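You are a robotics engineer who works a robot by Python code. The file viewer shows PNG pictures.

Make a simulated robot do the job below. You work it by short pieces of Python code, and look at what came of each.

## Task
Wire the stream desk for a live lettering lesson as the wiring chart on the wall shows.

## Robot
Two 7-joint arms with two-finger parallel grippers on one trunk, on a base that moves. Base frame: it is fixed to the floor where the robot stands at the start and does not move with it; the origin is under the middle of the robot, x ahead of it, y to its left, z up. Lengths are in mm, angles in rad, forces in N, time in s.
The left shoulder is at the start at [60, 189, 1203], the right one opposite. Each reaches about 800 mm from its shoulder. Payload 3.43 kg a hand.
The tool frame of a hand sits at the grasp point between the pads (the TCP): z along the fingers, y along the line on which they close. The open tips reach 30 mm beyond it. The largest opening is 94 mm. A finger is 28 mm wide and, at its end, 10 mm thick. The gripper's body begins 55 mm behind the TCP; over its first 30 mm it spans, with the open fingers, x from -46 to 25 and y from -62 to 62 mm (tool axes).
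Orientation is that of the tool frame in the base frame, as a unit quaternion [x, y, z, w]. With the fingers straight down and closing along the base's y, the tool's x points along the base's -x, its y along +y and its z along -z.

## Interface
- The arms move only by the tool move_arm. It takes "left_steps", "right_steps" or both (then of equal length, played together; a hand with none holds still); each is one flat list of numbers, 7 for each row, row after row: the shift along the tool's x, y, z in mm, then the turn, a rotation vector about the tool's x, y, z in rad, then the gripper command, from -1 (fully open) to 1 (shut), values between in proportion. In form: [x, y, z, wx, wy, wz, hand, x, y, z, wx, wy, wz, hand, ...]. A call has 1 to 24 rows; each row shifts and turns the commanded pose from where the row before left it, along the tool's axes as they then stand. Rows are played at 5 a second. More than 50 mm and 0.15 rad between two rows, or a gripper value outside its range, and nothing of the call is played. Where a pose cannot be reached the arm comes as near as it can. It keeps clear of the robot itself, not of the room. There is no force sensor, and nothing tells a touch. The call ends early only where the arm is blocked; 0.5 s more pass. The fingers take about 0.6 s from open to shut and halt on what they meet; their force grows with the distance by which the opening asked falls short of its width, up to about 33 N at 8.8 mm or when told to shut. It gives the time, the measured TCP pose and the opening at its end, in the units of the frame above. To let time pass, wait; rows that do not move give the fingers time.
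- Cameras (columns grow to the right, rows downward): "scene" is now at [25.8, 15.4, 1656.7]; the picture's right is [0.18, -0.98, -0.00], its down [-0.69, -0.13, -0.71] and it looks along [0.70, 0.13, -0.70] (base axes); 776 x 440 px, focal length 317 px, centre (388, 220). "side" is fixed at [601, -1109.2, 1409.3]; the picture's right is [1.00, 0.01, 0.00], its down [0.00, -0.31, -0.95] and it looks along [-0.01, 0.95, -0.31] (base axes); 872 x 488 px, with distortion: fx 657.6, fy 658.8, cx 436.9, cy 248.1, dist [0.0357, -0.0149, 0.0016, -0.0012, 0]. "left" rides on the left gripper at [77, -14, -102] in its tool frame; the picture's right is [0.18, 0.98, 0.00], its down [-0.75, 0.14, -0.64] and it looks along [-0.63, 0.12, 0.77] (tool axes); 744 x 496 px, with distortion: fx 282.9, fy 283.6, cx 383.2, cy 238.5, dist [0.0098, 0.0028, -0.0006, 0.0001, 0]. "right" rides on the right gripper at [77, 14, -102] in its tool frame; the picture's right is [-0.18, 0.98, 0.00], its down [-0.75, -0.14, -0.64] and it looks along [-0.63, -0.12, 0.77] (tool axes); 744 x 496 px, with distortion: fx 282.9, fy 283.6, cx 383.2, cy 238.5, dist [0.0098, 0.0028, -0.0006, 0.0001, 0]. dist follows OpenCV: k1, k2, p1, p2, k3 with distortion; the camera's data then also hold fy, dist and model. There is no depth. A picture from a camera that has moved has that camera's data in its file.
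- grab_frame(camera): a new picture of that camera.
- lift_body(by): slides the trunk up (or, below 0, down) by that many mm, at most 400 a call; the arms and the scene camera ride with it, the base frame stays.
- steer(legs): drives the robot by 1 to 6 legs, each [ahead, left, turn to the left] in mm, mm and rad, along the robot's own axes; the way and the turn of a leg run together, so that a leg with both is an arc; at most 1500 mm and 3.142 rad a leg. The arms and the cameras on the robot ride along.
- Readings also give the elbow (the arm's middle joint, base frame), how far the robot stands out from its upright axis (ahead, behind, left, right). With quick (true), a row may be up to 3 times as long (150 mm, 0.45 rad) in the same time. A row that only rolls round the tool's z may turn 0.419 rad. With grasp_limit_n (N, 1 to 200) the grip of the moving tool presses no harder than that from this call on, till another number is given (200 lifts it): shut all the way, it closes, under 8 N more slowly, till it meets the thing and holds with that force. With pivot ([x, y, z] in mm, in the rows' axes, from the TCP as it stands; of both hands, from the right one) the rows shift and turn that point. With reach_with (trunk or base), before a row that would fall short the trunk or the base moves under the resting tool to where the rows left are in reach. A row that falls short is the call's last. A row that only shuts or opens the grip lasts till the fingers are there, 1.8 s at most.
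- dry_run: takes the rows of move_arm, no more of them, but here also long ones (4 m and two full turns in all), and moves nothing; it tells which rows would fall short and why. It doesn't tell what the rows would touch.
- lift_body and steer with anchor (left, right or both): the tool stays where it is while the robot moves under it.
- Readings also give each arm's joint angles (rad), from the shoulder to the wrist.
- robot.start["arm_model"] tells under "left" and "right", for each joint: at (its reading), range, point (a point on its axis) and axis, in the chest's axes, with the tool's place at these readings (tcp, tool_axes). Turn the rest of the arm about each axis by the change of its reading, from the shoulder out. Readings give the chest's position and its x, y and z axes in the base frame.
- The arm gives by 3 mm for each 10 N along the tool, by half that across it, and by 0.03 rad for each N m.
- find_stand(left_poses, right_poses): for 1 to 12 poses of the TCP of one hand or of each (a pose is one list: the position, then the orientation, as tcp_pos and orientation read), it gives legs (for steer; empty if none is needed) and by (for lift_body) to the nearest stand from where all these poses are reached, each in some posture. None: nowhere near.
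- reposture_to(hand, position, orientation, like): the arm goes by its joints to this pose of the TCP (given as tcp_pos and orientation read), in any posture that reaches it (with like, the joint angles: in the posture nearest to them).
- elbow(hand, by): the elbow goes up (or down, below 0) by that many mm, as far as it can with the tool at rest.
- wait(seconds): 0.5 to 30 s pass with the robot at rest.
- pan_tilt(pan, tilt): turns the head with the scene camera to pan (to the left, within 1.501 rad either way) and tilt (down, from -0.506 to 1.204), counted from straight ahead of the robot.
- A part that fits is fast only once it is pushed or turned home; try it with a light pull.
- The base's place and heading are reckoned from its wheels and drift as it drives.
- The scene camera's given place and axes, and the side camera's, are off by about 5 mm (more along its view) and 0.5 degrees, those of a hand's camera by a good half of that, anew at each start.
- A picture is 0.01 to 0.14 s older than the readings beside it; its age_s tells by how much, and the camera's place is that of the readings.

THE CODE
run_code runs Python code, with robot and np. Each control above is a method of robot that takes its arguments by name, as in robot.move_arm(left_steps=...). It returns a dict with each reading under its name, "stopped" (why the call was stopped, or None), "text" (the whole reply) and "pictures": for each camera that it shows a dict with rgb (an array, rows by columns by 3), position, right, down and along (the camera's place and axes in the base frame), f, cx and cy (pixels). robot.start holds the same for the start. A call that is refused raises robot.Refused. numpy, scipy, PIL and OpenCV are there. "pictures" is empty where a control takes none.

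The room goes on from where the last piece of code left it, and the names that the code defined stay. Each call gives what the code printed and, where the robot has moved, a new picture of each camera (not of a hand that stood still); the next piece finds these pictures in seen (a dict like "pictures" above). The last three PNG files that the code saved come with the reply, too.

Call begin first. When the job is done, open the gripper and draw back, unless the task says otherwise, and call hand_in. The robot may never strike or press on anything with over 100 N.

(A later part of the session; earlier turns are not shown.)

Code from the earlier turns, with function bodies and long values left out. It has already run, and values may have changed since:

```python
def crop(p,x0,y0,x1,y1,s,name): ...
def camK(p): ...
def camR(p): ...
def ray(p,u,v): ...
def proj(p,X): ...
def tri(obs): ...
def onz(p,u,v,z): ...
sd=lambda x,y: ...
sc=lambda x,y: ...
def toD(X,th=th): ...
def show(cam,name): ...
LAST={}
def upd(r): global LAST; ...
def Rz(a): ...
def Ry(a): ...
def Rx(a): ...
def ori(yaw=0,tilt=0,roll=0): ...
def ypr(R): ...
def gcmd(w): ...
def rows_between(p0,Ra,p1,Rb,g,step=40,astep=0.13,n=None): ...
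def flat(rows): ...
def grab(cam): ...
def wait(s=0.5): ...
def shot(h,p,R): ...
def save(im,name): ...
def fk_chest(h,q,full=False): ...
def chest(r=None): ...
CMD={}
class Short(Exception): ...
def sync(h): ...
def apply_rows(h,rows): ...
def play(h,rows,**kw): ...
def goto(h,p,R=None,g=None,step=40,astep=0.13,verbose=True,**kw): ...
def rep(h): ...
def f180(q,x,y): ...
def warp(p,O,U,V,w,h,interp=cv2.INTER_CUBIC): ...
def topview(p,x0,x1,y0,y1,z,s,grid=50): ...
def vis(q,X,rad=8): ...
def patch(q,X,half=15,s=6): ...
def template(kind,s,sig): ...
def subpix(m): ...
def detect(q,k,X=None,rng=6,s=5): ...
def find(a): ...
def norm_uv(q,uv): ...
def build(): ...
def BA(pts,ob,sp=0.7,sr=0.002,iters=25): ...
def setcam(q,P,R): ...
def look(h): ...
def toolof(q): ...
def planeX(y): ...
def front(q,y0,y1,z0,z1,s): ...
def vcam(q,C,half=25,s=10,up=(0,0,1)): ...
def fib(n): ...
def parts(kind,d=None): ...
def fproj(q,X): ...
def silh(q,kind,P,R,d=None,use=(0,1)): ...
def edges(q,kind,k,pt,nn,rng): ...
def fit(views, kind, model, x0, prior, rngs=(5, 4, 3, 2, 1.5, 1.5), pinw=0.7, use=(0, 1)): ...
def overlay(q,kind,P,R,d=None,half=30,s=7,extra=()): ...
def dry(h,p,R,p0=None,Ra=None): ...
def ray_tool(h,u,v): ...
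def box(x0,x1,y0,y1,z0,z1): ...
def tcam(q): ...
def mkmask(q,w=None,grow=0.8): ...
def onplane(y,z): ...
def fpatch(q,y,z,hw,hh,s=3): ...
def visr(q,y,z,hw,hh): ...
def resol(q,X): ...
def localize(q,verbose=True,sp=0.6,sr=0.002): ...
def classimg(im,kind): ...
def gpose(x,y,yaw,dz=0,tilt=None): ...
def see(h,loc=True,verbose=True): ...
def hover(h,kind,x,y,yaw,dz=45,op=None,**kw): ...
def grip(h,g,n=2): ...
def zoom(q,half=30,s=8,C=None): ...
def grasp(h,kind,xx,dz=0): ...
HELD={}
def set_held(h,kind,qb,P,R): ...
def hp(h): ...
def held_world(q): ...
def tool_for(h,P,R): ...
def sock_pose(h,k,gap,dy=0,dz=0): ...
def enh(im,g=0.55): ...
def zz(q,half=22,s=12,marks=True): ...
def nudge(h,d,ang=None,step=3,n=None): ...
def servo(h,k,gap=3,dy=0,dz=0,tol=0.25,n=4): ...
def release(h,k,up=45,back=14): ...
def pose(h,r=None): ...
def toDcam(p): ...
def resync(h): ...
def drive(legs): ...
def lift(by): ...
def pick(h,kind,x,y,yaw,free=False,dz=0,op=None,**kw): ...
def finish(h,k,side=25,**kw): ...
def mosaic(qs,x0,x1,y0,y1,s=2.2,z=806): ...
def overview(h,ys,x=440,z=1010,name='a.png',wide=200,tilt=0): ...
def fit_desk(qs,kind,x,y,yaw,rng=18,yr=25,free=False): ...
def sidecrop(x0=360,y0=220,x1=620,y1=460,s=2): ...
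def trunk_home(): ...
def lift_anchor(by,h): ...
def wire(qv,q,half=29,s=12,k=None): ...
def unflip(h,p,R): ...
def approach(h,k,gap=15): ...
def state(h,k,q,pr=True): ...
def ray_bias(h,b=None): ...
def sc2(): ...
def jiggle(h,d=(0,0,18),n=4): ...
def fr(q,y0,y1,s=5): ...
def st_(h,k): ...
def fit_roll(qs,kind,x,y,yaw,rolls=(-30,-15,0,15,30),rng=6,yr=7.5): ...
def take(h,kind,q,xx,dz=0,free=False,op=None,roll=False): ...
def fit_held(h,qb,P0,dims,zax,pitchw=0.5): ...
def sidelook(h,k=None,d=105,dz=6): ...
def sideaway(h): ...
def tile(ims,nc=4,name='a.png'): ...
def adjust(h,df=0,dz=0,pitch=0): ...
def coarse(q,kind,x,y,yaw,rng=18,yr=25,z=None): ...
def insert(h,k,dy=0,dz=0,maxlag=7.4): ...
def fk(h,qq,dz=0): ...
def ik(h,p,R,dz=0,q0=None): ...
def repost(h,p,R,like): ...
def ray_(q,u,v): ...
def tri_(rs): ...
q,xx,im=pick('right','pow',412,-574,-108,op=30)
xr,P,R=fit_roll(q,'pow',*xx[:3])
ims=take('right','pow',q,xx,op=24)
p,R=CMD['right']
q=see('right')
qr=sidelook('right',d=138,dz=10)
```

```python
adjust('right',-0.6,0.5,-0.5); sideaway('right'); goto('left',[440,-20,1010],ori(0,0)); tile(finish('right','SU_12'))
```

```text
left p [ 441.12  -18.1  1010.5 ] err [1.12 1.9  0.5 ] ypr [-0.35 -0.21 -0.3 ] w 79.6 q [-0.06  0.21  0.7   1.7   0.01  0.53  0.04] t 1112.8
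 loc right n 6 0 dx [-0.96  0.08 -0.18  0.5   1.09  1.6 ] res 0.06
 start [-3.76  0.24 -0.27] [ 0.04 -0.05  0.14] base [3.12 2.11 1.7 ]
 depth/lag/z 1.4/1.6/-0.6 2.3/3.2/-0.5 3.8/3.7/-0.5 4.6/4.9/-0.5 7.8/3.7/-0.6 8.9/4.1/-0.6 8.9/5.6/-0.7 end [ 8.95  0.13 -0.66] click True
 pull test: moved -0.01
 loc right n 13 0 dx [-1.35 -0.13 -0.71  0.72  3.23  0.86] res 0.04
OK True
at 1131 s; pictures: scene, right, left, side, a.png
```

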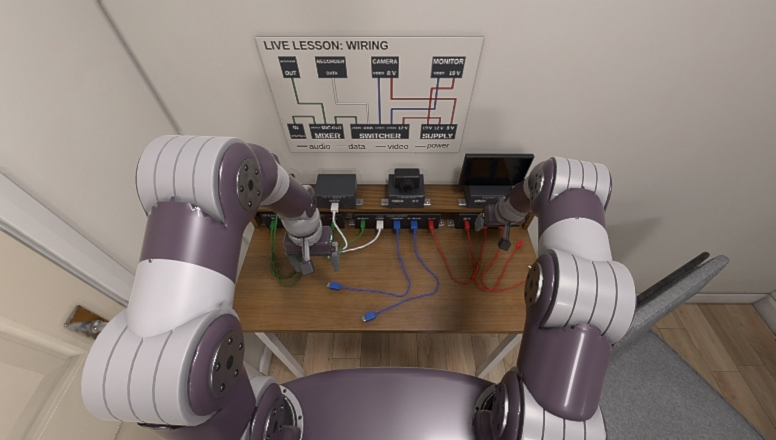

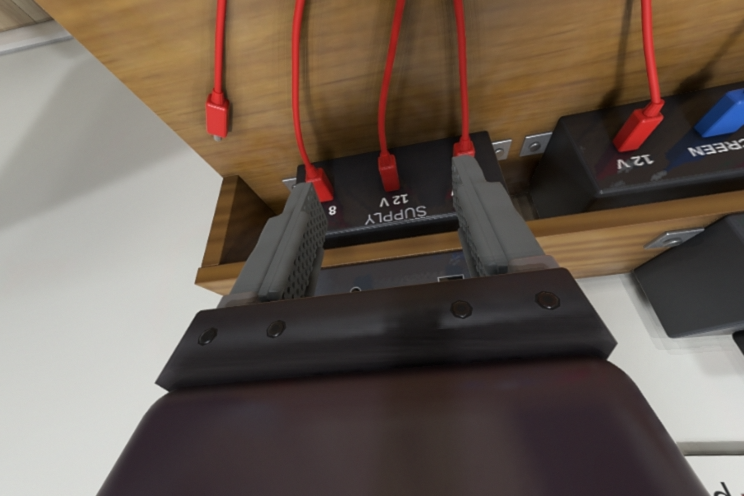

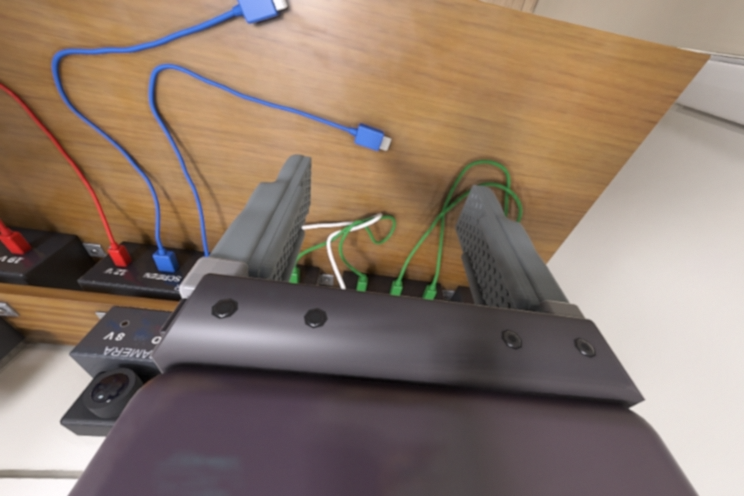

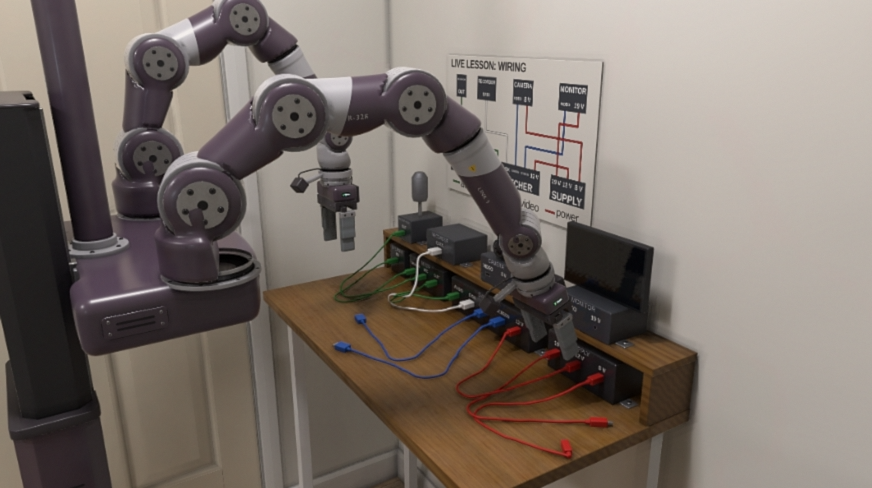

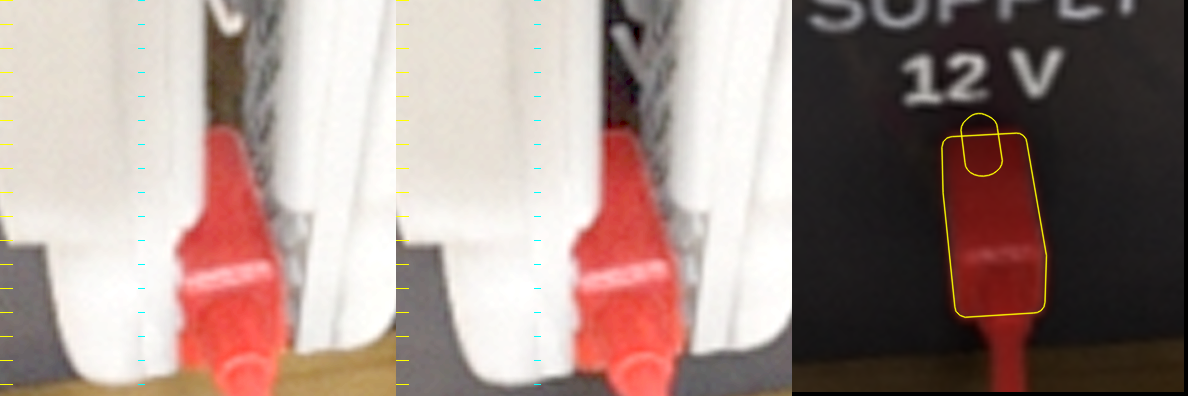

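```python
goto('right',[540,-520,1010],ori(-10,8))
lift(-50)
goto('right',[580,-580,930],ori(-33,14))
q,xx,im=pick('right','pow',634,-622,-35,op=28)
tv=topview(q,480,690,-680,-500,806,3,grid=20)
tile([im,tv])
```

```text
right p [ 538.89 -521.03 1009.6 ] err [-1.11 -1.03 -0.4 ] ypr [-9.98  8.21  0.07] w 70.5 q [ 0.33  0.62  0.31  1.53  0.04  0.54 -0.19] t 1133.0
None [-726.0, 264.0]
right p [ 579.17 -581.26  930.7 ] err [-0.83 -1.26  0.7 ] ypr [-33.35  13.78   0.01] w 70.5 q [ 0.38  0.8   0.28  1.33 -0.1   0.49  0.28] t 1136.0
right p [ 611.06 -607.77  880.6 ] err [-0.41 -1.54  0.  ] ypr [-35.16  21.68  -0.33] w 27.6 q [ 0.39  0.96  0.3   1.19 -0.27  0.33  0.46] t 1137.0
 plug pow [ 632.17 -618.84  -37.45   -0.03   -0.42   -0.24] e 0.21 n 127 coarse 0.92
at 1138 s; pictures: scene, right, left, side, a.png
```

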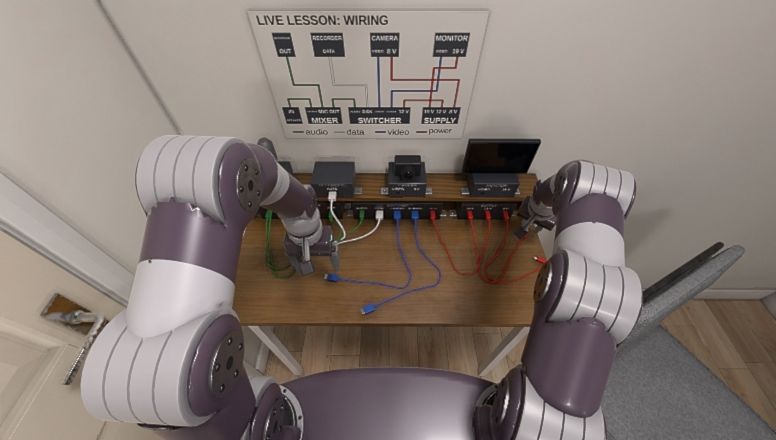

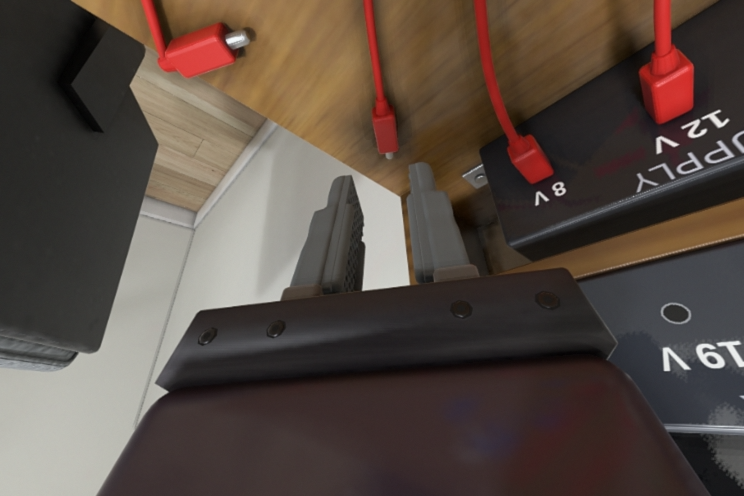

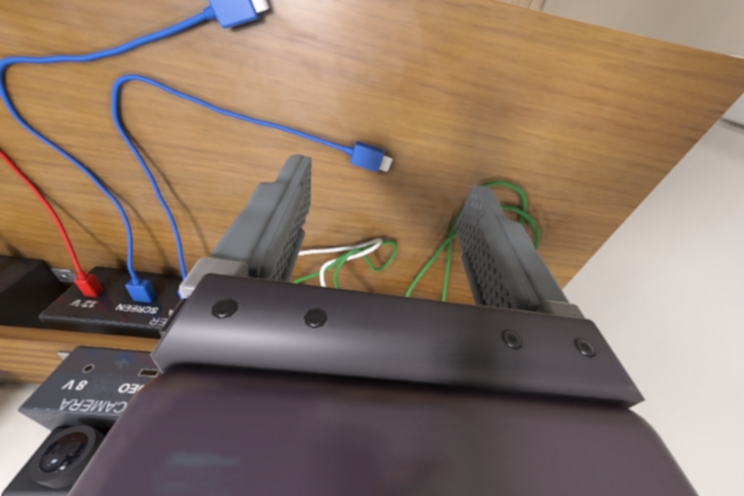

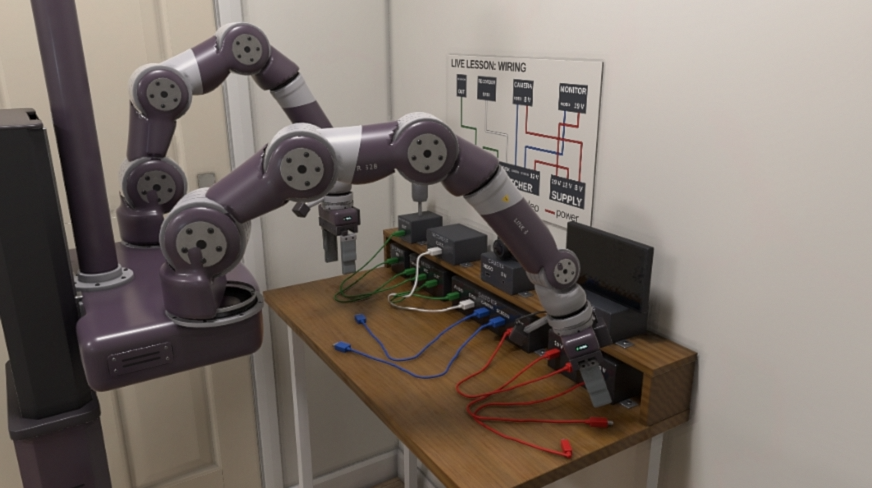

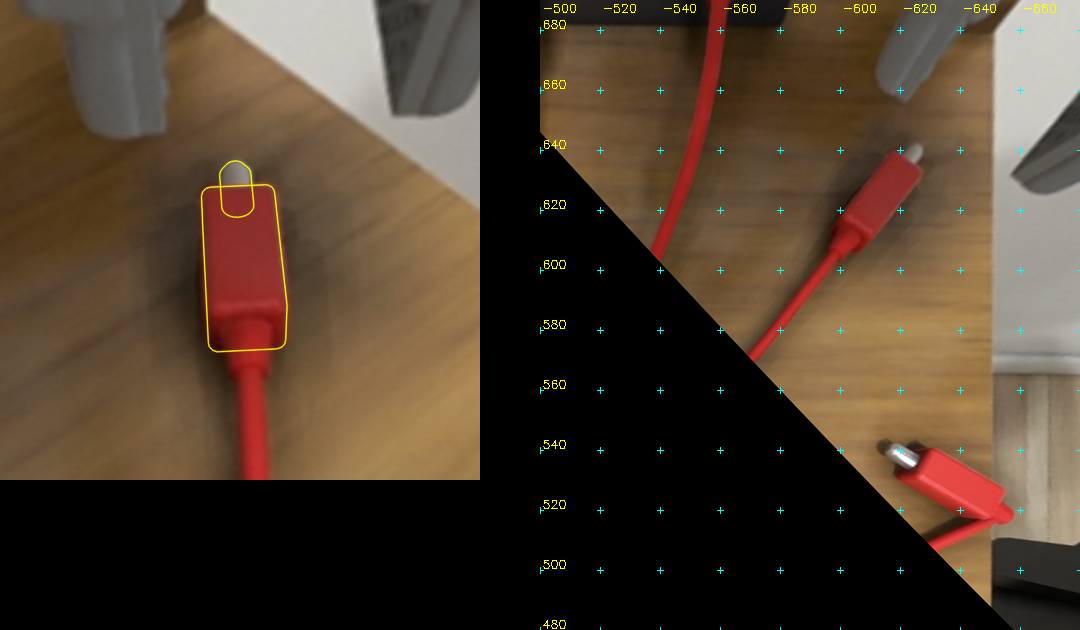

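```python
ims=take('right','pow',q,xx,op=24)
p,R=CMD['right']; goto('right',p+[-15,5,55],ori(-40,18),step=15)
goto('right',[500,-600,990],ori(-60,14),step=20)
goto('right',[385,-610,960],ori(-105,18),step=20); s1=sidecrop(380,260,640,488)
goto('right',[380,-590,890],ori(-100,22),step=15); s2=sidecrop(380,260,640,488)
tile(ims+[s1,s2])
```

```text
at bottom [-0.2   0.36 -0.38]
 plug pow [ 632.35 -617.64  -37.44   -0.07   -0.2    -0.62] e 0.36 n 120 coarse 0.83
 held [-14.93   1.18  36.2 ] pitch 0.05
 w 11.7
right p [ 594.75 -597.08  891.6 ] err [-0.92 -0.34  0.89] ypr [-40.01  18.11  -0.31] w 11.7 q [ 0.38  0.91  0.32  1.22 -0.26  0.4   0.55] t 1142.8
right p [ 499.7  -601.28  991.2 ] err [-0.3  -1.28  1.2 ] ypr [-60.52  14.12  -0.24] w 11.7 q [ 0.45  0.48  0.39  1.56 -0.29  0.53  0.84] t 1144.9
right p [ 384.   -609.64  960.9 ] err [-1.    0.36  0.9 ] ypr [-105.21   18.03   -0.14] w 11.7 q [ 0.51  0.27  0.66  1.71 -0.65  0.52  1.9 ] t 1146.9
right p [ 380.7  -588.95  891.1 ] err [0.7  1.05 1.1 ] ypr [-100.46   22.2    -0.06] w 11.7 q [ 0.43  0.29  0.96  1.56 -1.04  0.44  2.3 ] t 1148.2
at 1148 s; pictures: scene, right, side, a.png
```

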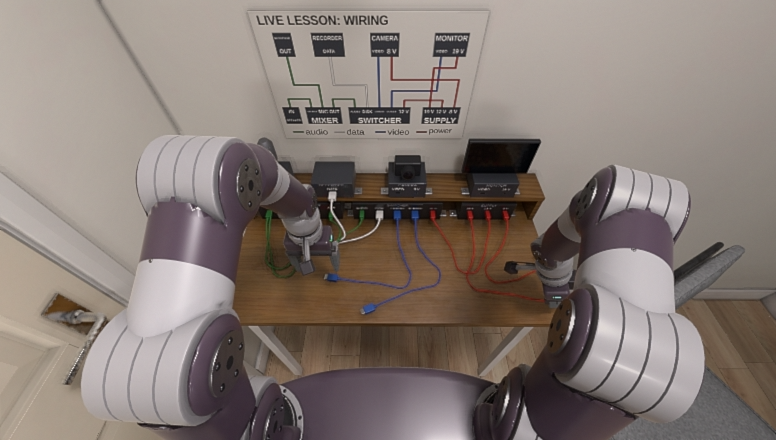

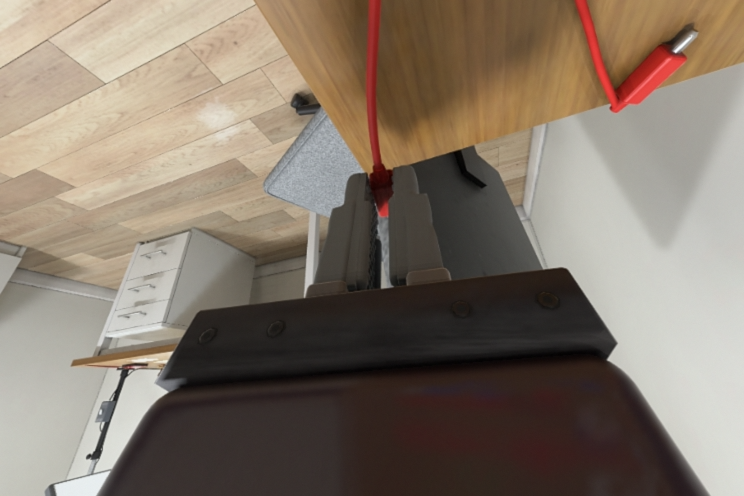

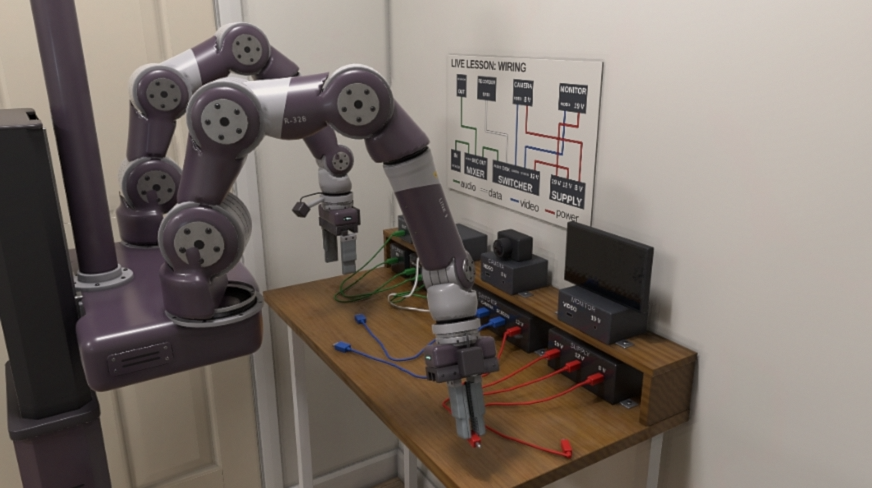

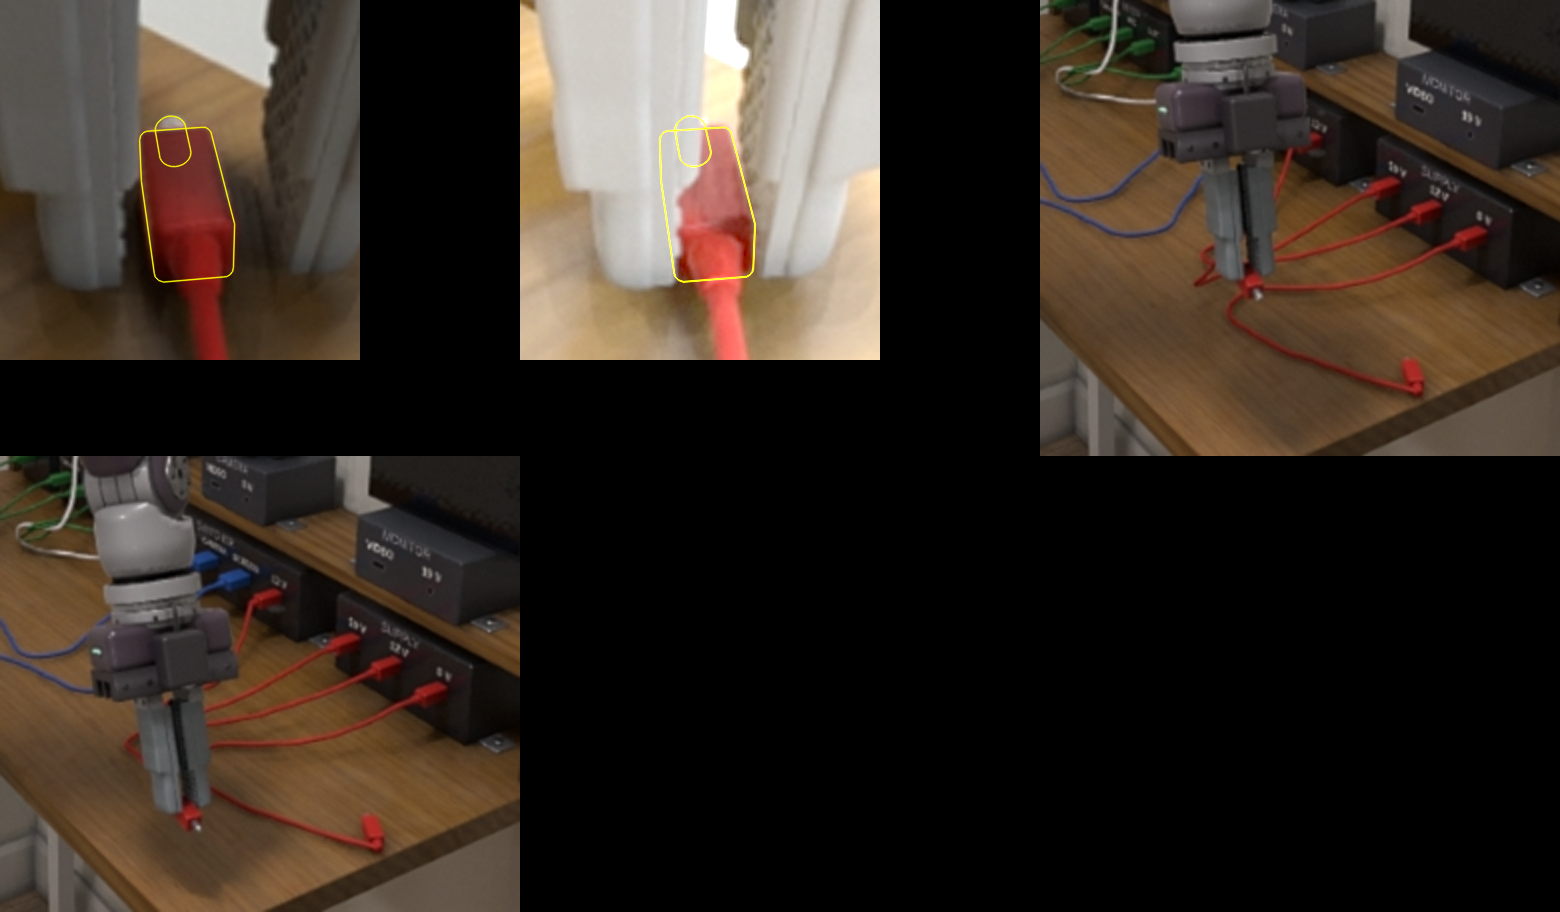

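```python
p,R=gpose(388,-592,-100,dz=0.5); goto('right',p+[0,0,15],R,step=12); goto('right',p,R,step=6)
grip('right',gcmd(28),4); HELD.pop('right',None)
goto('right',p+[0,10,55],step=12); goto('right',[420,-550,980],ori(-40,5))
qs=overview('right',[-550,-400],x=430,wide=200)
```

```text
right p [ 392.02 -562.18  852.3 ] err [-0.75  2.74  1.2 ] ypr [-100.09   22.17   -0.3 ] w 11.7 q [ 0.35  0.4   1.02  1.45 -1.1   0.43  2.45] t 1149.7
right p [ 391.05 -564.76  838.7 ] err [-1.73  0.15  2.6 ] ypr [-100.09   22.17   -0.3 ] w 11.7 q [ 0.35  0.44  1.05  1.4  -1.13  0.42  2.48] t 1150.7
right p [ 392.15 -554.13  893.4 ] err [-0.62  0.79  2.3 ] ypr [-100.18   22.16   -0.28] w 27.5 q [ 0.32  0.3   0.95  1.57 -0.98  0.47  2.35] t 1153.4
right p [ 420.57 -548.72  982.2 ] err [0.57 1.28 2.2 ] ypr [-40.35   4.94  -0.04] w 27.5 q [ 0.48  0.43  0.22  2.   -0.05  0.41  0.27] t 1155.7
at 1160 s; pictures: scene, right, side, a.png
```

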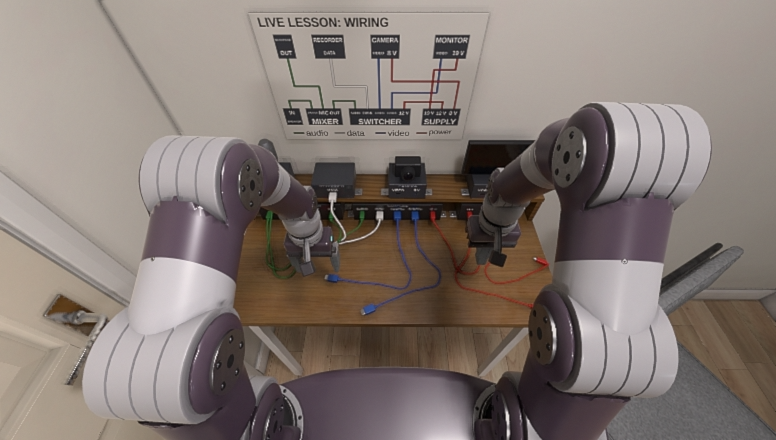

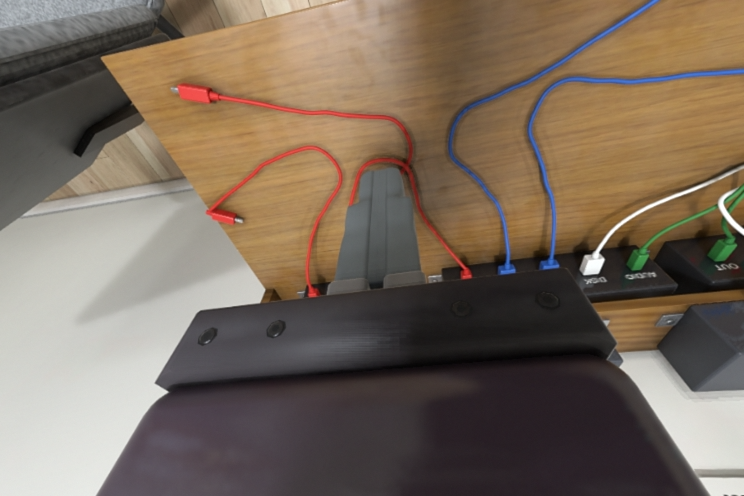

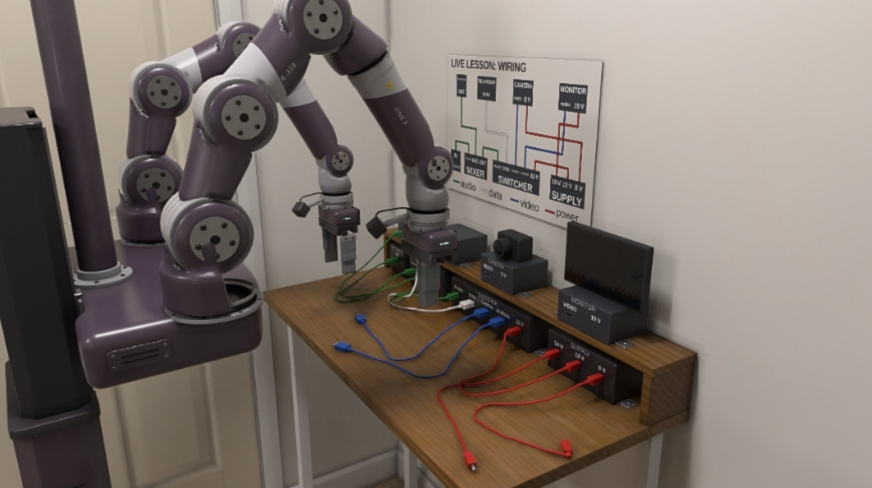

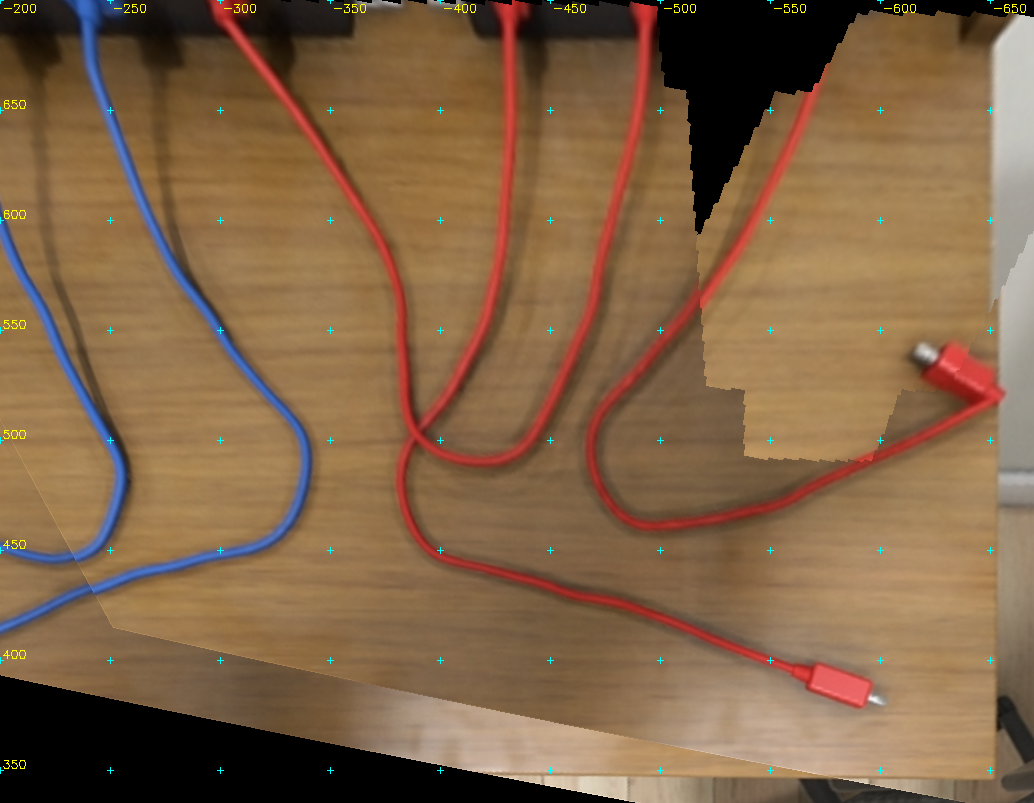

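```python
goto('right',[486,-585,900],ori(-65,0),g=gcmd(26)); q=see('right',False); off=np.clip(toolof(q)[0]-q['cmd'][0],-3,3)*0.6
tv=topview(q,430,570,-680,-510,803,3,grid=20)
goto('right',np.array([486,-585,845])-off,step=15); goto('right',np.array([486,-585,832.5])-off,step=5)
grip('right',1,4); print(LAST['right_grip_width'])
goto('right',[486,-583,838],step=5); goto('right',[468,-522,838],ori(-72,0),step=10); s1=sidecrop(420,320,640,488,3)
tile([tv,s1])
```

```text
right p [ 485.29 -585.14  899.9 ] err [-0.71 -0.14 -0.1 ] ypr [-65.39   0.17  -0.19] w 26.1 q [ 0.49  0.83  0.21  1.56 -0.01  0.55  0.66] t 1162.3
right p [ 486.4  -584.55  846.5 ] err [0.17 0.22 0.85] ypr [-65.39   0.17  -0.19] w 26.1 q [ 0.49  0.95  0.24  1.48 -0.01  0.47  0.66] t 1164.2
right p [ 485.96 -585.22  834.  ] err [-0.27 -0.45  0.85] ypr [-65.39   0.17  -0.19] w 26.1 q [ 0.49  0.98  0.24  1.46 -0.01  0.45  0.66] t 1165.2
0.0
right p [ 486.49 -582.58  838.1 ] err [0.49 0.42 0.1 ] ypr [-65.39   0.17  -0.19] w 0.0 q [ 0.49  0.97  0.25  1.47 -0.01  0.46  0.66] t 1167.0
right p [ 467.92 -522.24  839.4 ] err [-0.08 -0.24  1.4 ] ypr [-72.39   0.12  -0.32] w 0.0 q [ 0.37  0.86  0.32  1.63 -0.01  0.33  0.9 ] t 1169.1
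at 1169 s; pictures: scene, right, side, a.png
```

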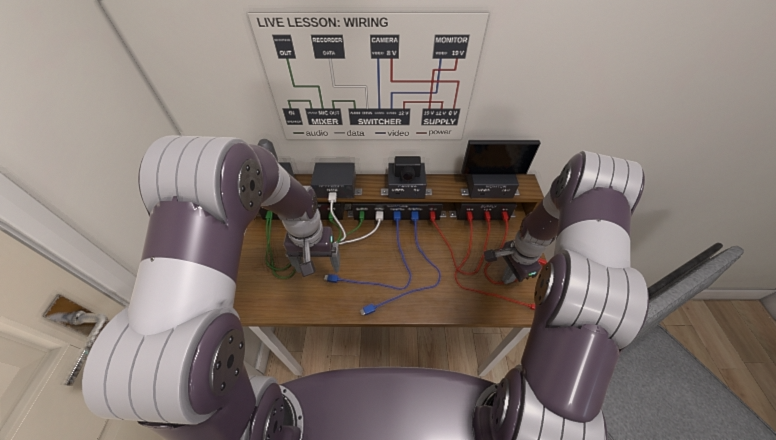

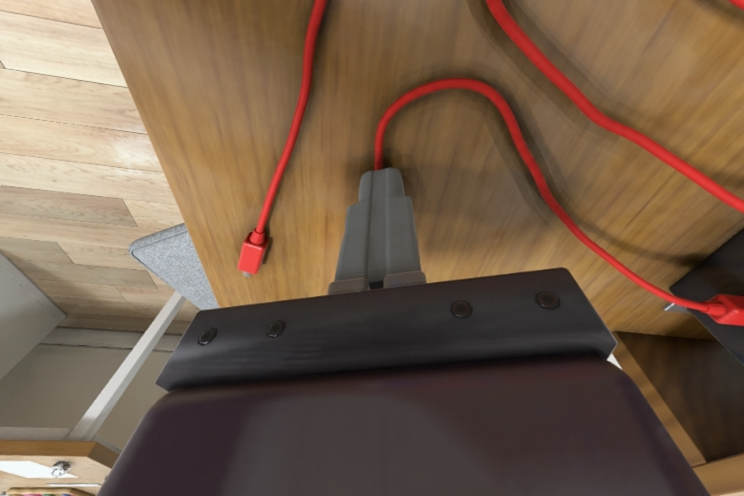

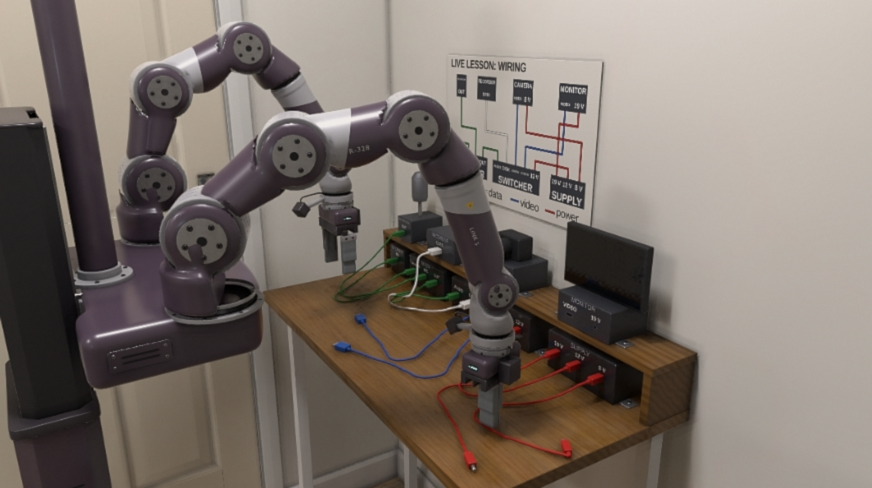

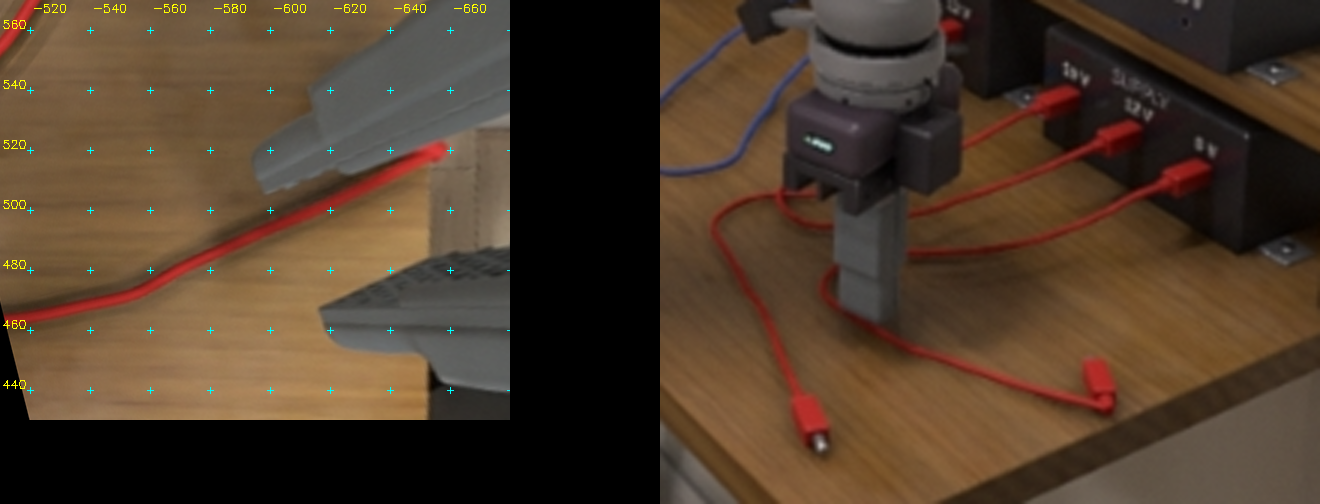

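```python
goto('right',[470,-530,860],g=gcmd(24),step=12); goto('right',[487,-585,850],ori(-65,0),step=20)
goto('right',[487,-585,834],step=5); q=see('right',False); z=toolof(q)[0][2]; print(z)
goto('right',CMD['right'][0]+[0,0,831.7-z],step=3); q=see('right',False); print(toolof(q)[0])
grip('right',1,4); w=LAST['right_grip_width']; print(w)
if w>0.8:
    goto('right',[487,-583,837],step=5); goto('right',[468,-522,837],ori(-72,0),step=10)
s1=sidecrop(420,320,640,488,3); tile([s1])
```

```text
right p [ 470.79 -530.45  861.  ] err [ 0.79 -0.45  1.  ] ypr [-72.24  -0.14  -0.29] w 24.0 q [ 0.39  0.82  0.3   1.64 -0.01  0.38  0.88] t 1169.9
right p [ 486.71 -585.71  850.3 ] err [-0.29 -0.71  0.3 ] ypr [-65.5    0.1   -0.33] w 24.0 q [ 0.49  0.94  0.25  1.48 -0.01  0.48  0.66] t 1171.1
right p [ 487.47 -584.18  835.1 ] err [0.47 0.82 1.1 ] ypr [-65.5    0.1   -0.33] w 24.0 q [ 0.49  0.98  0.26  1.45 -0.01  0.46  0.67] t 1172.3
833.9243859484856
right p [ 487.18 -585.54  833.  ] err [ 0.18 -0.54  1.22] ypr [-65.5    0.1   -0.33] w 24.0 q [ 0.49  0.98  0.26  1.45 -0.01  0.46  0.67] t 1173.2
[ 487.   -585.18  831.95]
3.0
right p [ 487.1  -582.74  837.8 ] err [0.1  0.26 0.8 ] ypr [-65.5    0.1   -0.33] w 3.0 q [ 0.49  0.96  0.26  1.46 -0.01  0.46  0.67] t 1175.6
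right p [ 469.5 -522.2  838.4] err [ 1.5 -0.2  1.4] ypr [-72.02  -0.1   -0.4 ] w 3.3 q [ 0.38  0.87  0.33  1.62 -0.01  0.33  0.9 ] t 1177.4
at 1178 s; pictures: scene, right, side, a.png
```

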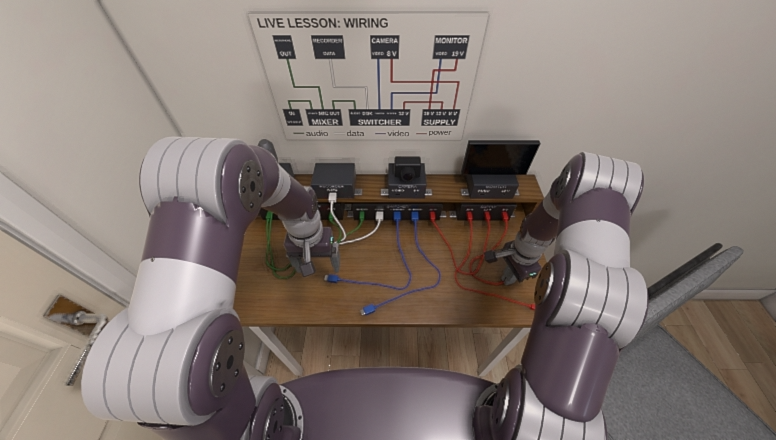

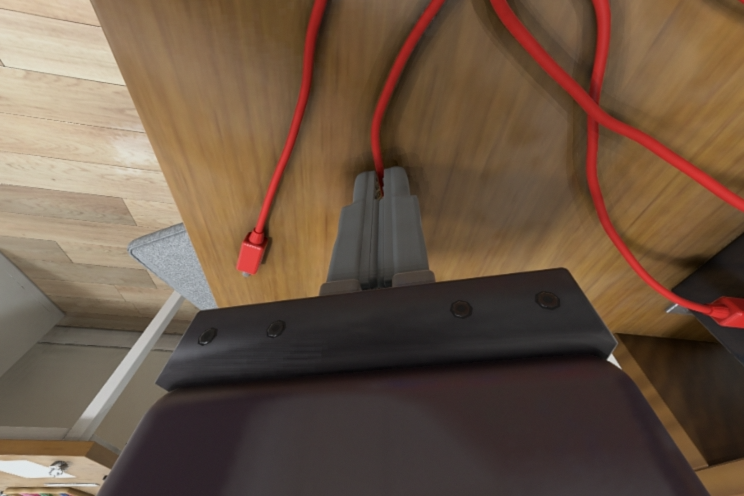

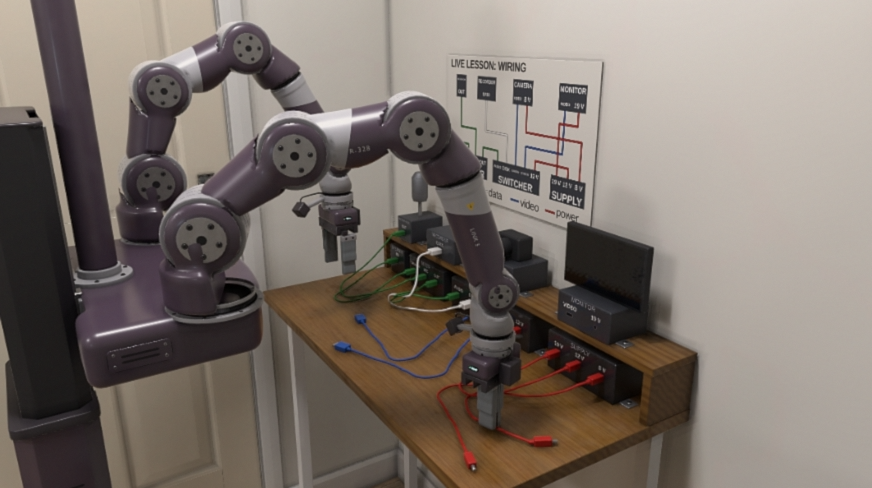

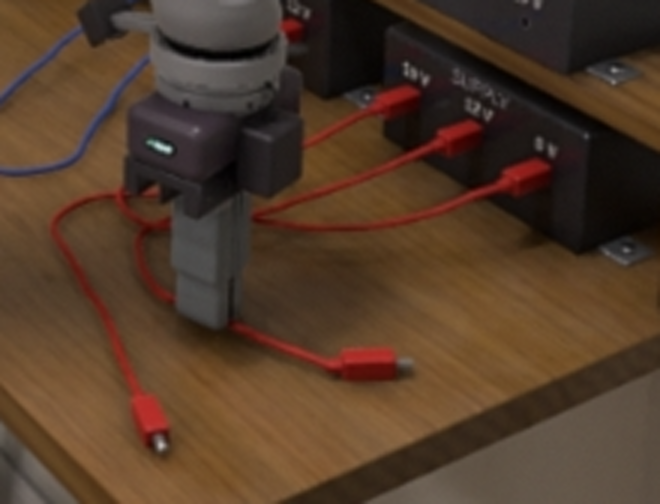

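```python
goto('right',[468,-522,834],step=4); grip('right',gcmd(26),3); goto('right',[468,-525,890],step=15)
q=see('right',False); tv=topview(q,400,600,-680,-420,806,3,grid=20)
a=grab('side'); o,d=ray_(a,552,442); X=o+d*(807-o[2])/d[2]; print(X)
tile([tv])
```

```text
right p [ 468.47 -521.76  835.1 ] err [0.47 0.24 1.1 ] ypr [-72.02  -0.1   -0.4 ] w 3.3 q [ 0.37  0.88  0.33  1.61 -0.01  0.33  0.9 ] t 1178.2
right p [ 468.22 -524.34  890.9 ] err [0.22 0.66 0.9 ] ypr [-72.49  -0.06  -0.51] w 26.1 q [ 0.38  0.72  0.29  1.7  -0.01  0.43  0.9 ] t 1180.9
[ 521.41 -610.18  807.  ]
at 1181 s; pictures: scene, right, side, a.png
```

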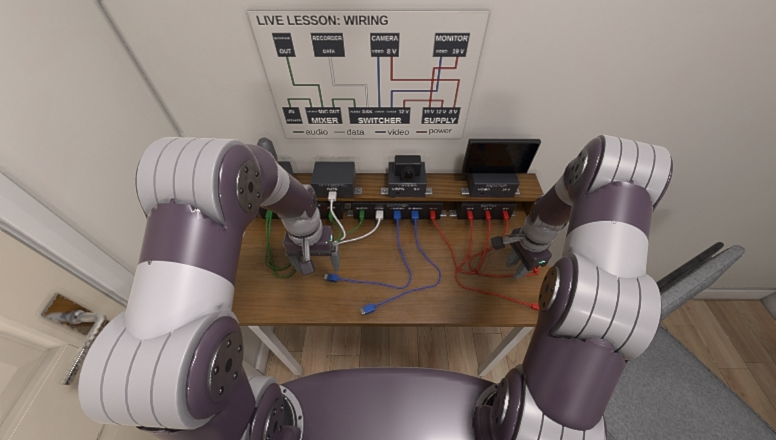

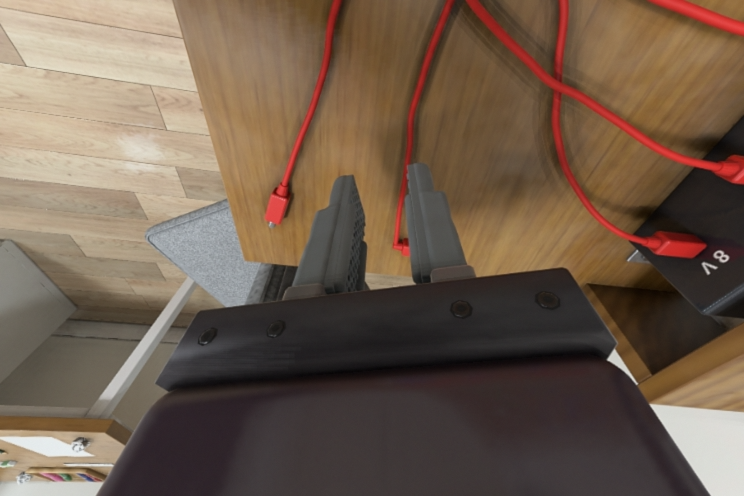

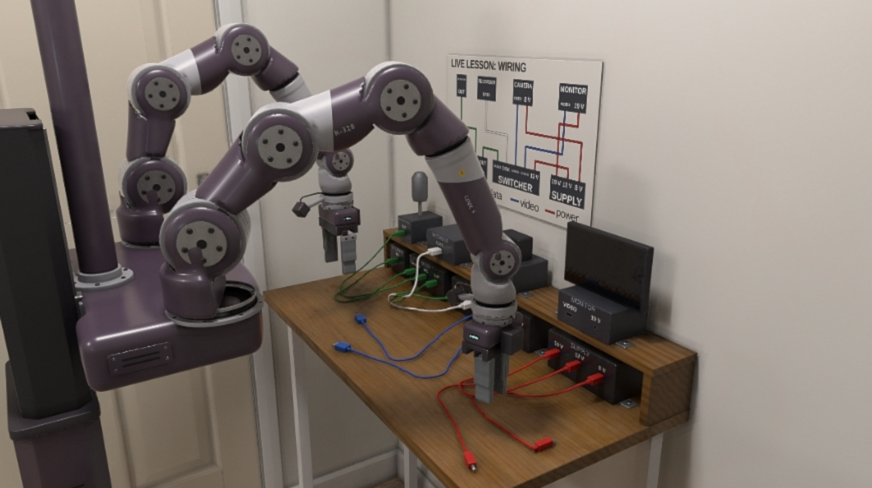

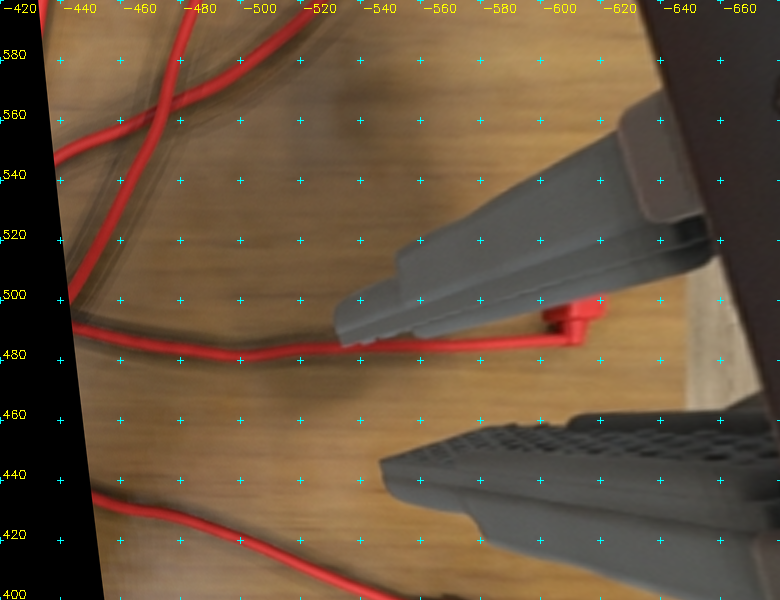

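```python
goto('right',[480,-590,910],ori(-15,12))
q,xx,im=pick('right','pow',521,-611,0,op=30)
xr,P,R=fit_roll(q,'pow',*xx[:3])
tile([im,overlay(q,'pow',P,R,half=40,s=6)])
```

```text
right p [ 478.37 -590.77  910.6 ] err [-1.63 -0.77  0.6 ] ypr [-15.23  11.68  -0.34] w 26.1 q [ 0.53  0.66  0.33  1.7   0.19  0.26 -0.45] t 1183.5
right p [ 492.99 -610.99  881.4 ] err [-0.51  0.01  0.8 ] ypr [-0.44 21.67  0.12] w 30.3 q [ 0.63  0.52  0.81  1.33  0.94  0.27 -1.51] t 1184.5
 plug pow [ 520.2  -610.89   -3.1    -0.05   -0.04   -1.14] e 0.43 n 122 coarse 0.86
 plug pow [ 519.39 -610.43   -1.87   -0.02   -0.46   -7.11] e 0.31 n 123 [(2, np.float64(0.38)), (-7, np.float64(0.31)), (2, np.float64(0.38)), (2, np.float64(0.38)), (-7, np.float64(0.32))]
at 1185 s; pictures: scene, right, side, a.png
```

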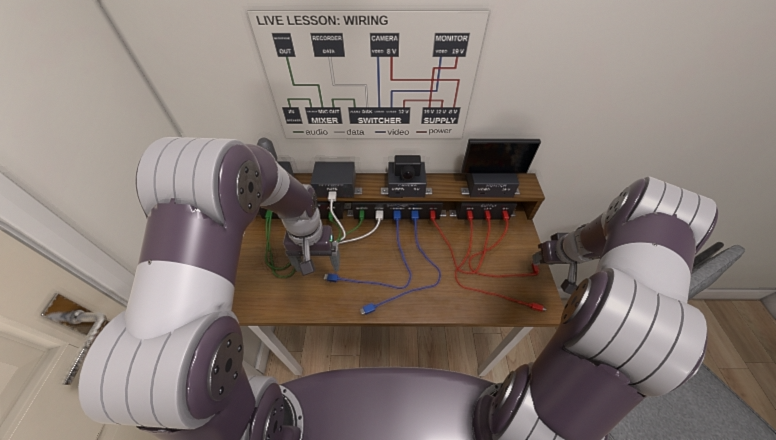

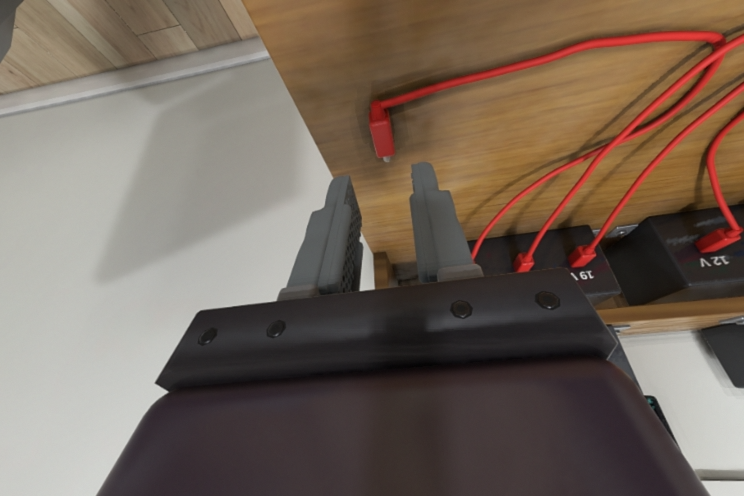

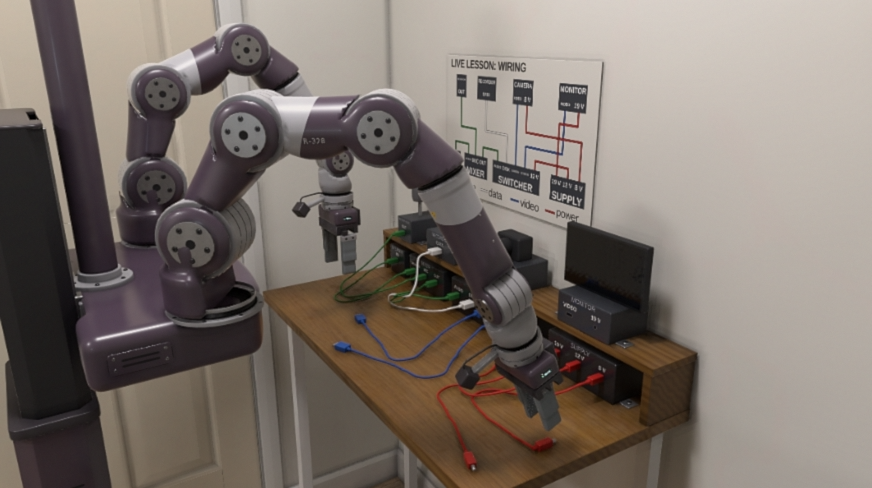

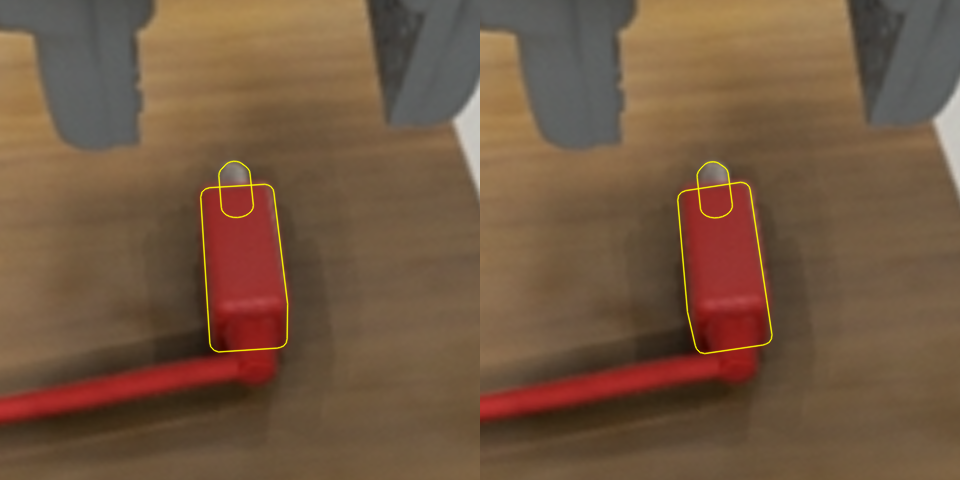

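```python
ims=take('right','pow',q,xx,op=24)
p,R=CMD['right']; goto('right',p+[-5,-10,55],ori(-5,17),step=15)
goto('right',[470,-670,980],ori(-10,12),step=20); s1=sidecrop(400,200,660,488)
goto('right',[490,-630,1060],ori(-5,10),step=20)
lift(50); s2=sidecrop(400,200,660,488)
tile(ims+[s1,s2])
```

```text
at bottom [-0.38  0.24  0.05]
 plug pow [ 521.54 -610.93   -3.25   -0.05    0.13   -0.92] e 0.49 n 119 coarse 0.85
 held [-16.67  -0.13  37.27] pitch 0.5
 w 10.8
right p [ 487.15 -620.44  889.6 ] err [-0.99 -0.83 -0.87] ypr [-5.4  16.8  -0.13] w 10.8 q [ 0.62  0.67  0.47  1.54  0.61  0.25 -1.1 ] t 1190.2
right p [ 469.02 -669.65  979.  ] err [-0.98  0.35 -1.  ] ypr [-10.51  11.58  -0.1 ] w 10.8 q [ 0.71  0.61  0.25  1.57  0.19  0.55 -0.68] t 1191.9
right p [ 489.79 -630.65 1059.1 ] err [-0.21 -0.65 -0.9 ] ypr [-5.26  9.77 -0.19] w 10.8 q [ 0.61  0.5   0.16  1.56  0.12  0.77 -0.6 ] t 1193.4
None [-776.0, 214.0]
at 1195 s; pictures: scene, right, left, side, a.png
```

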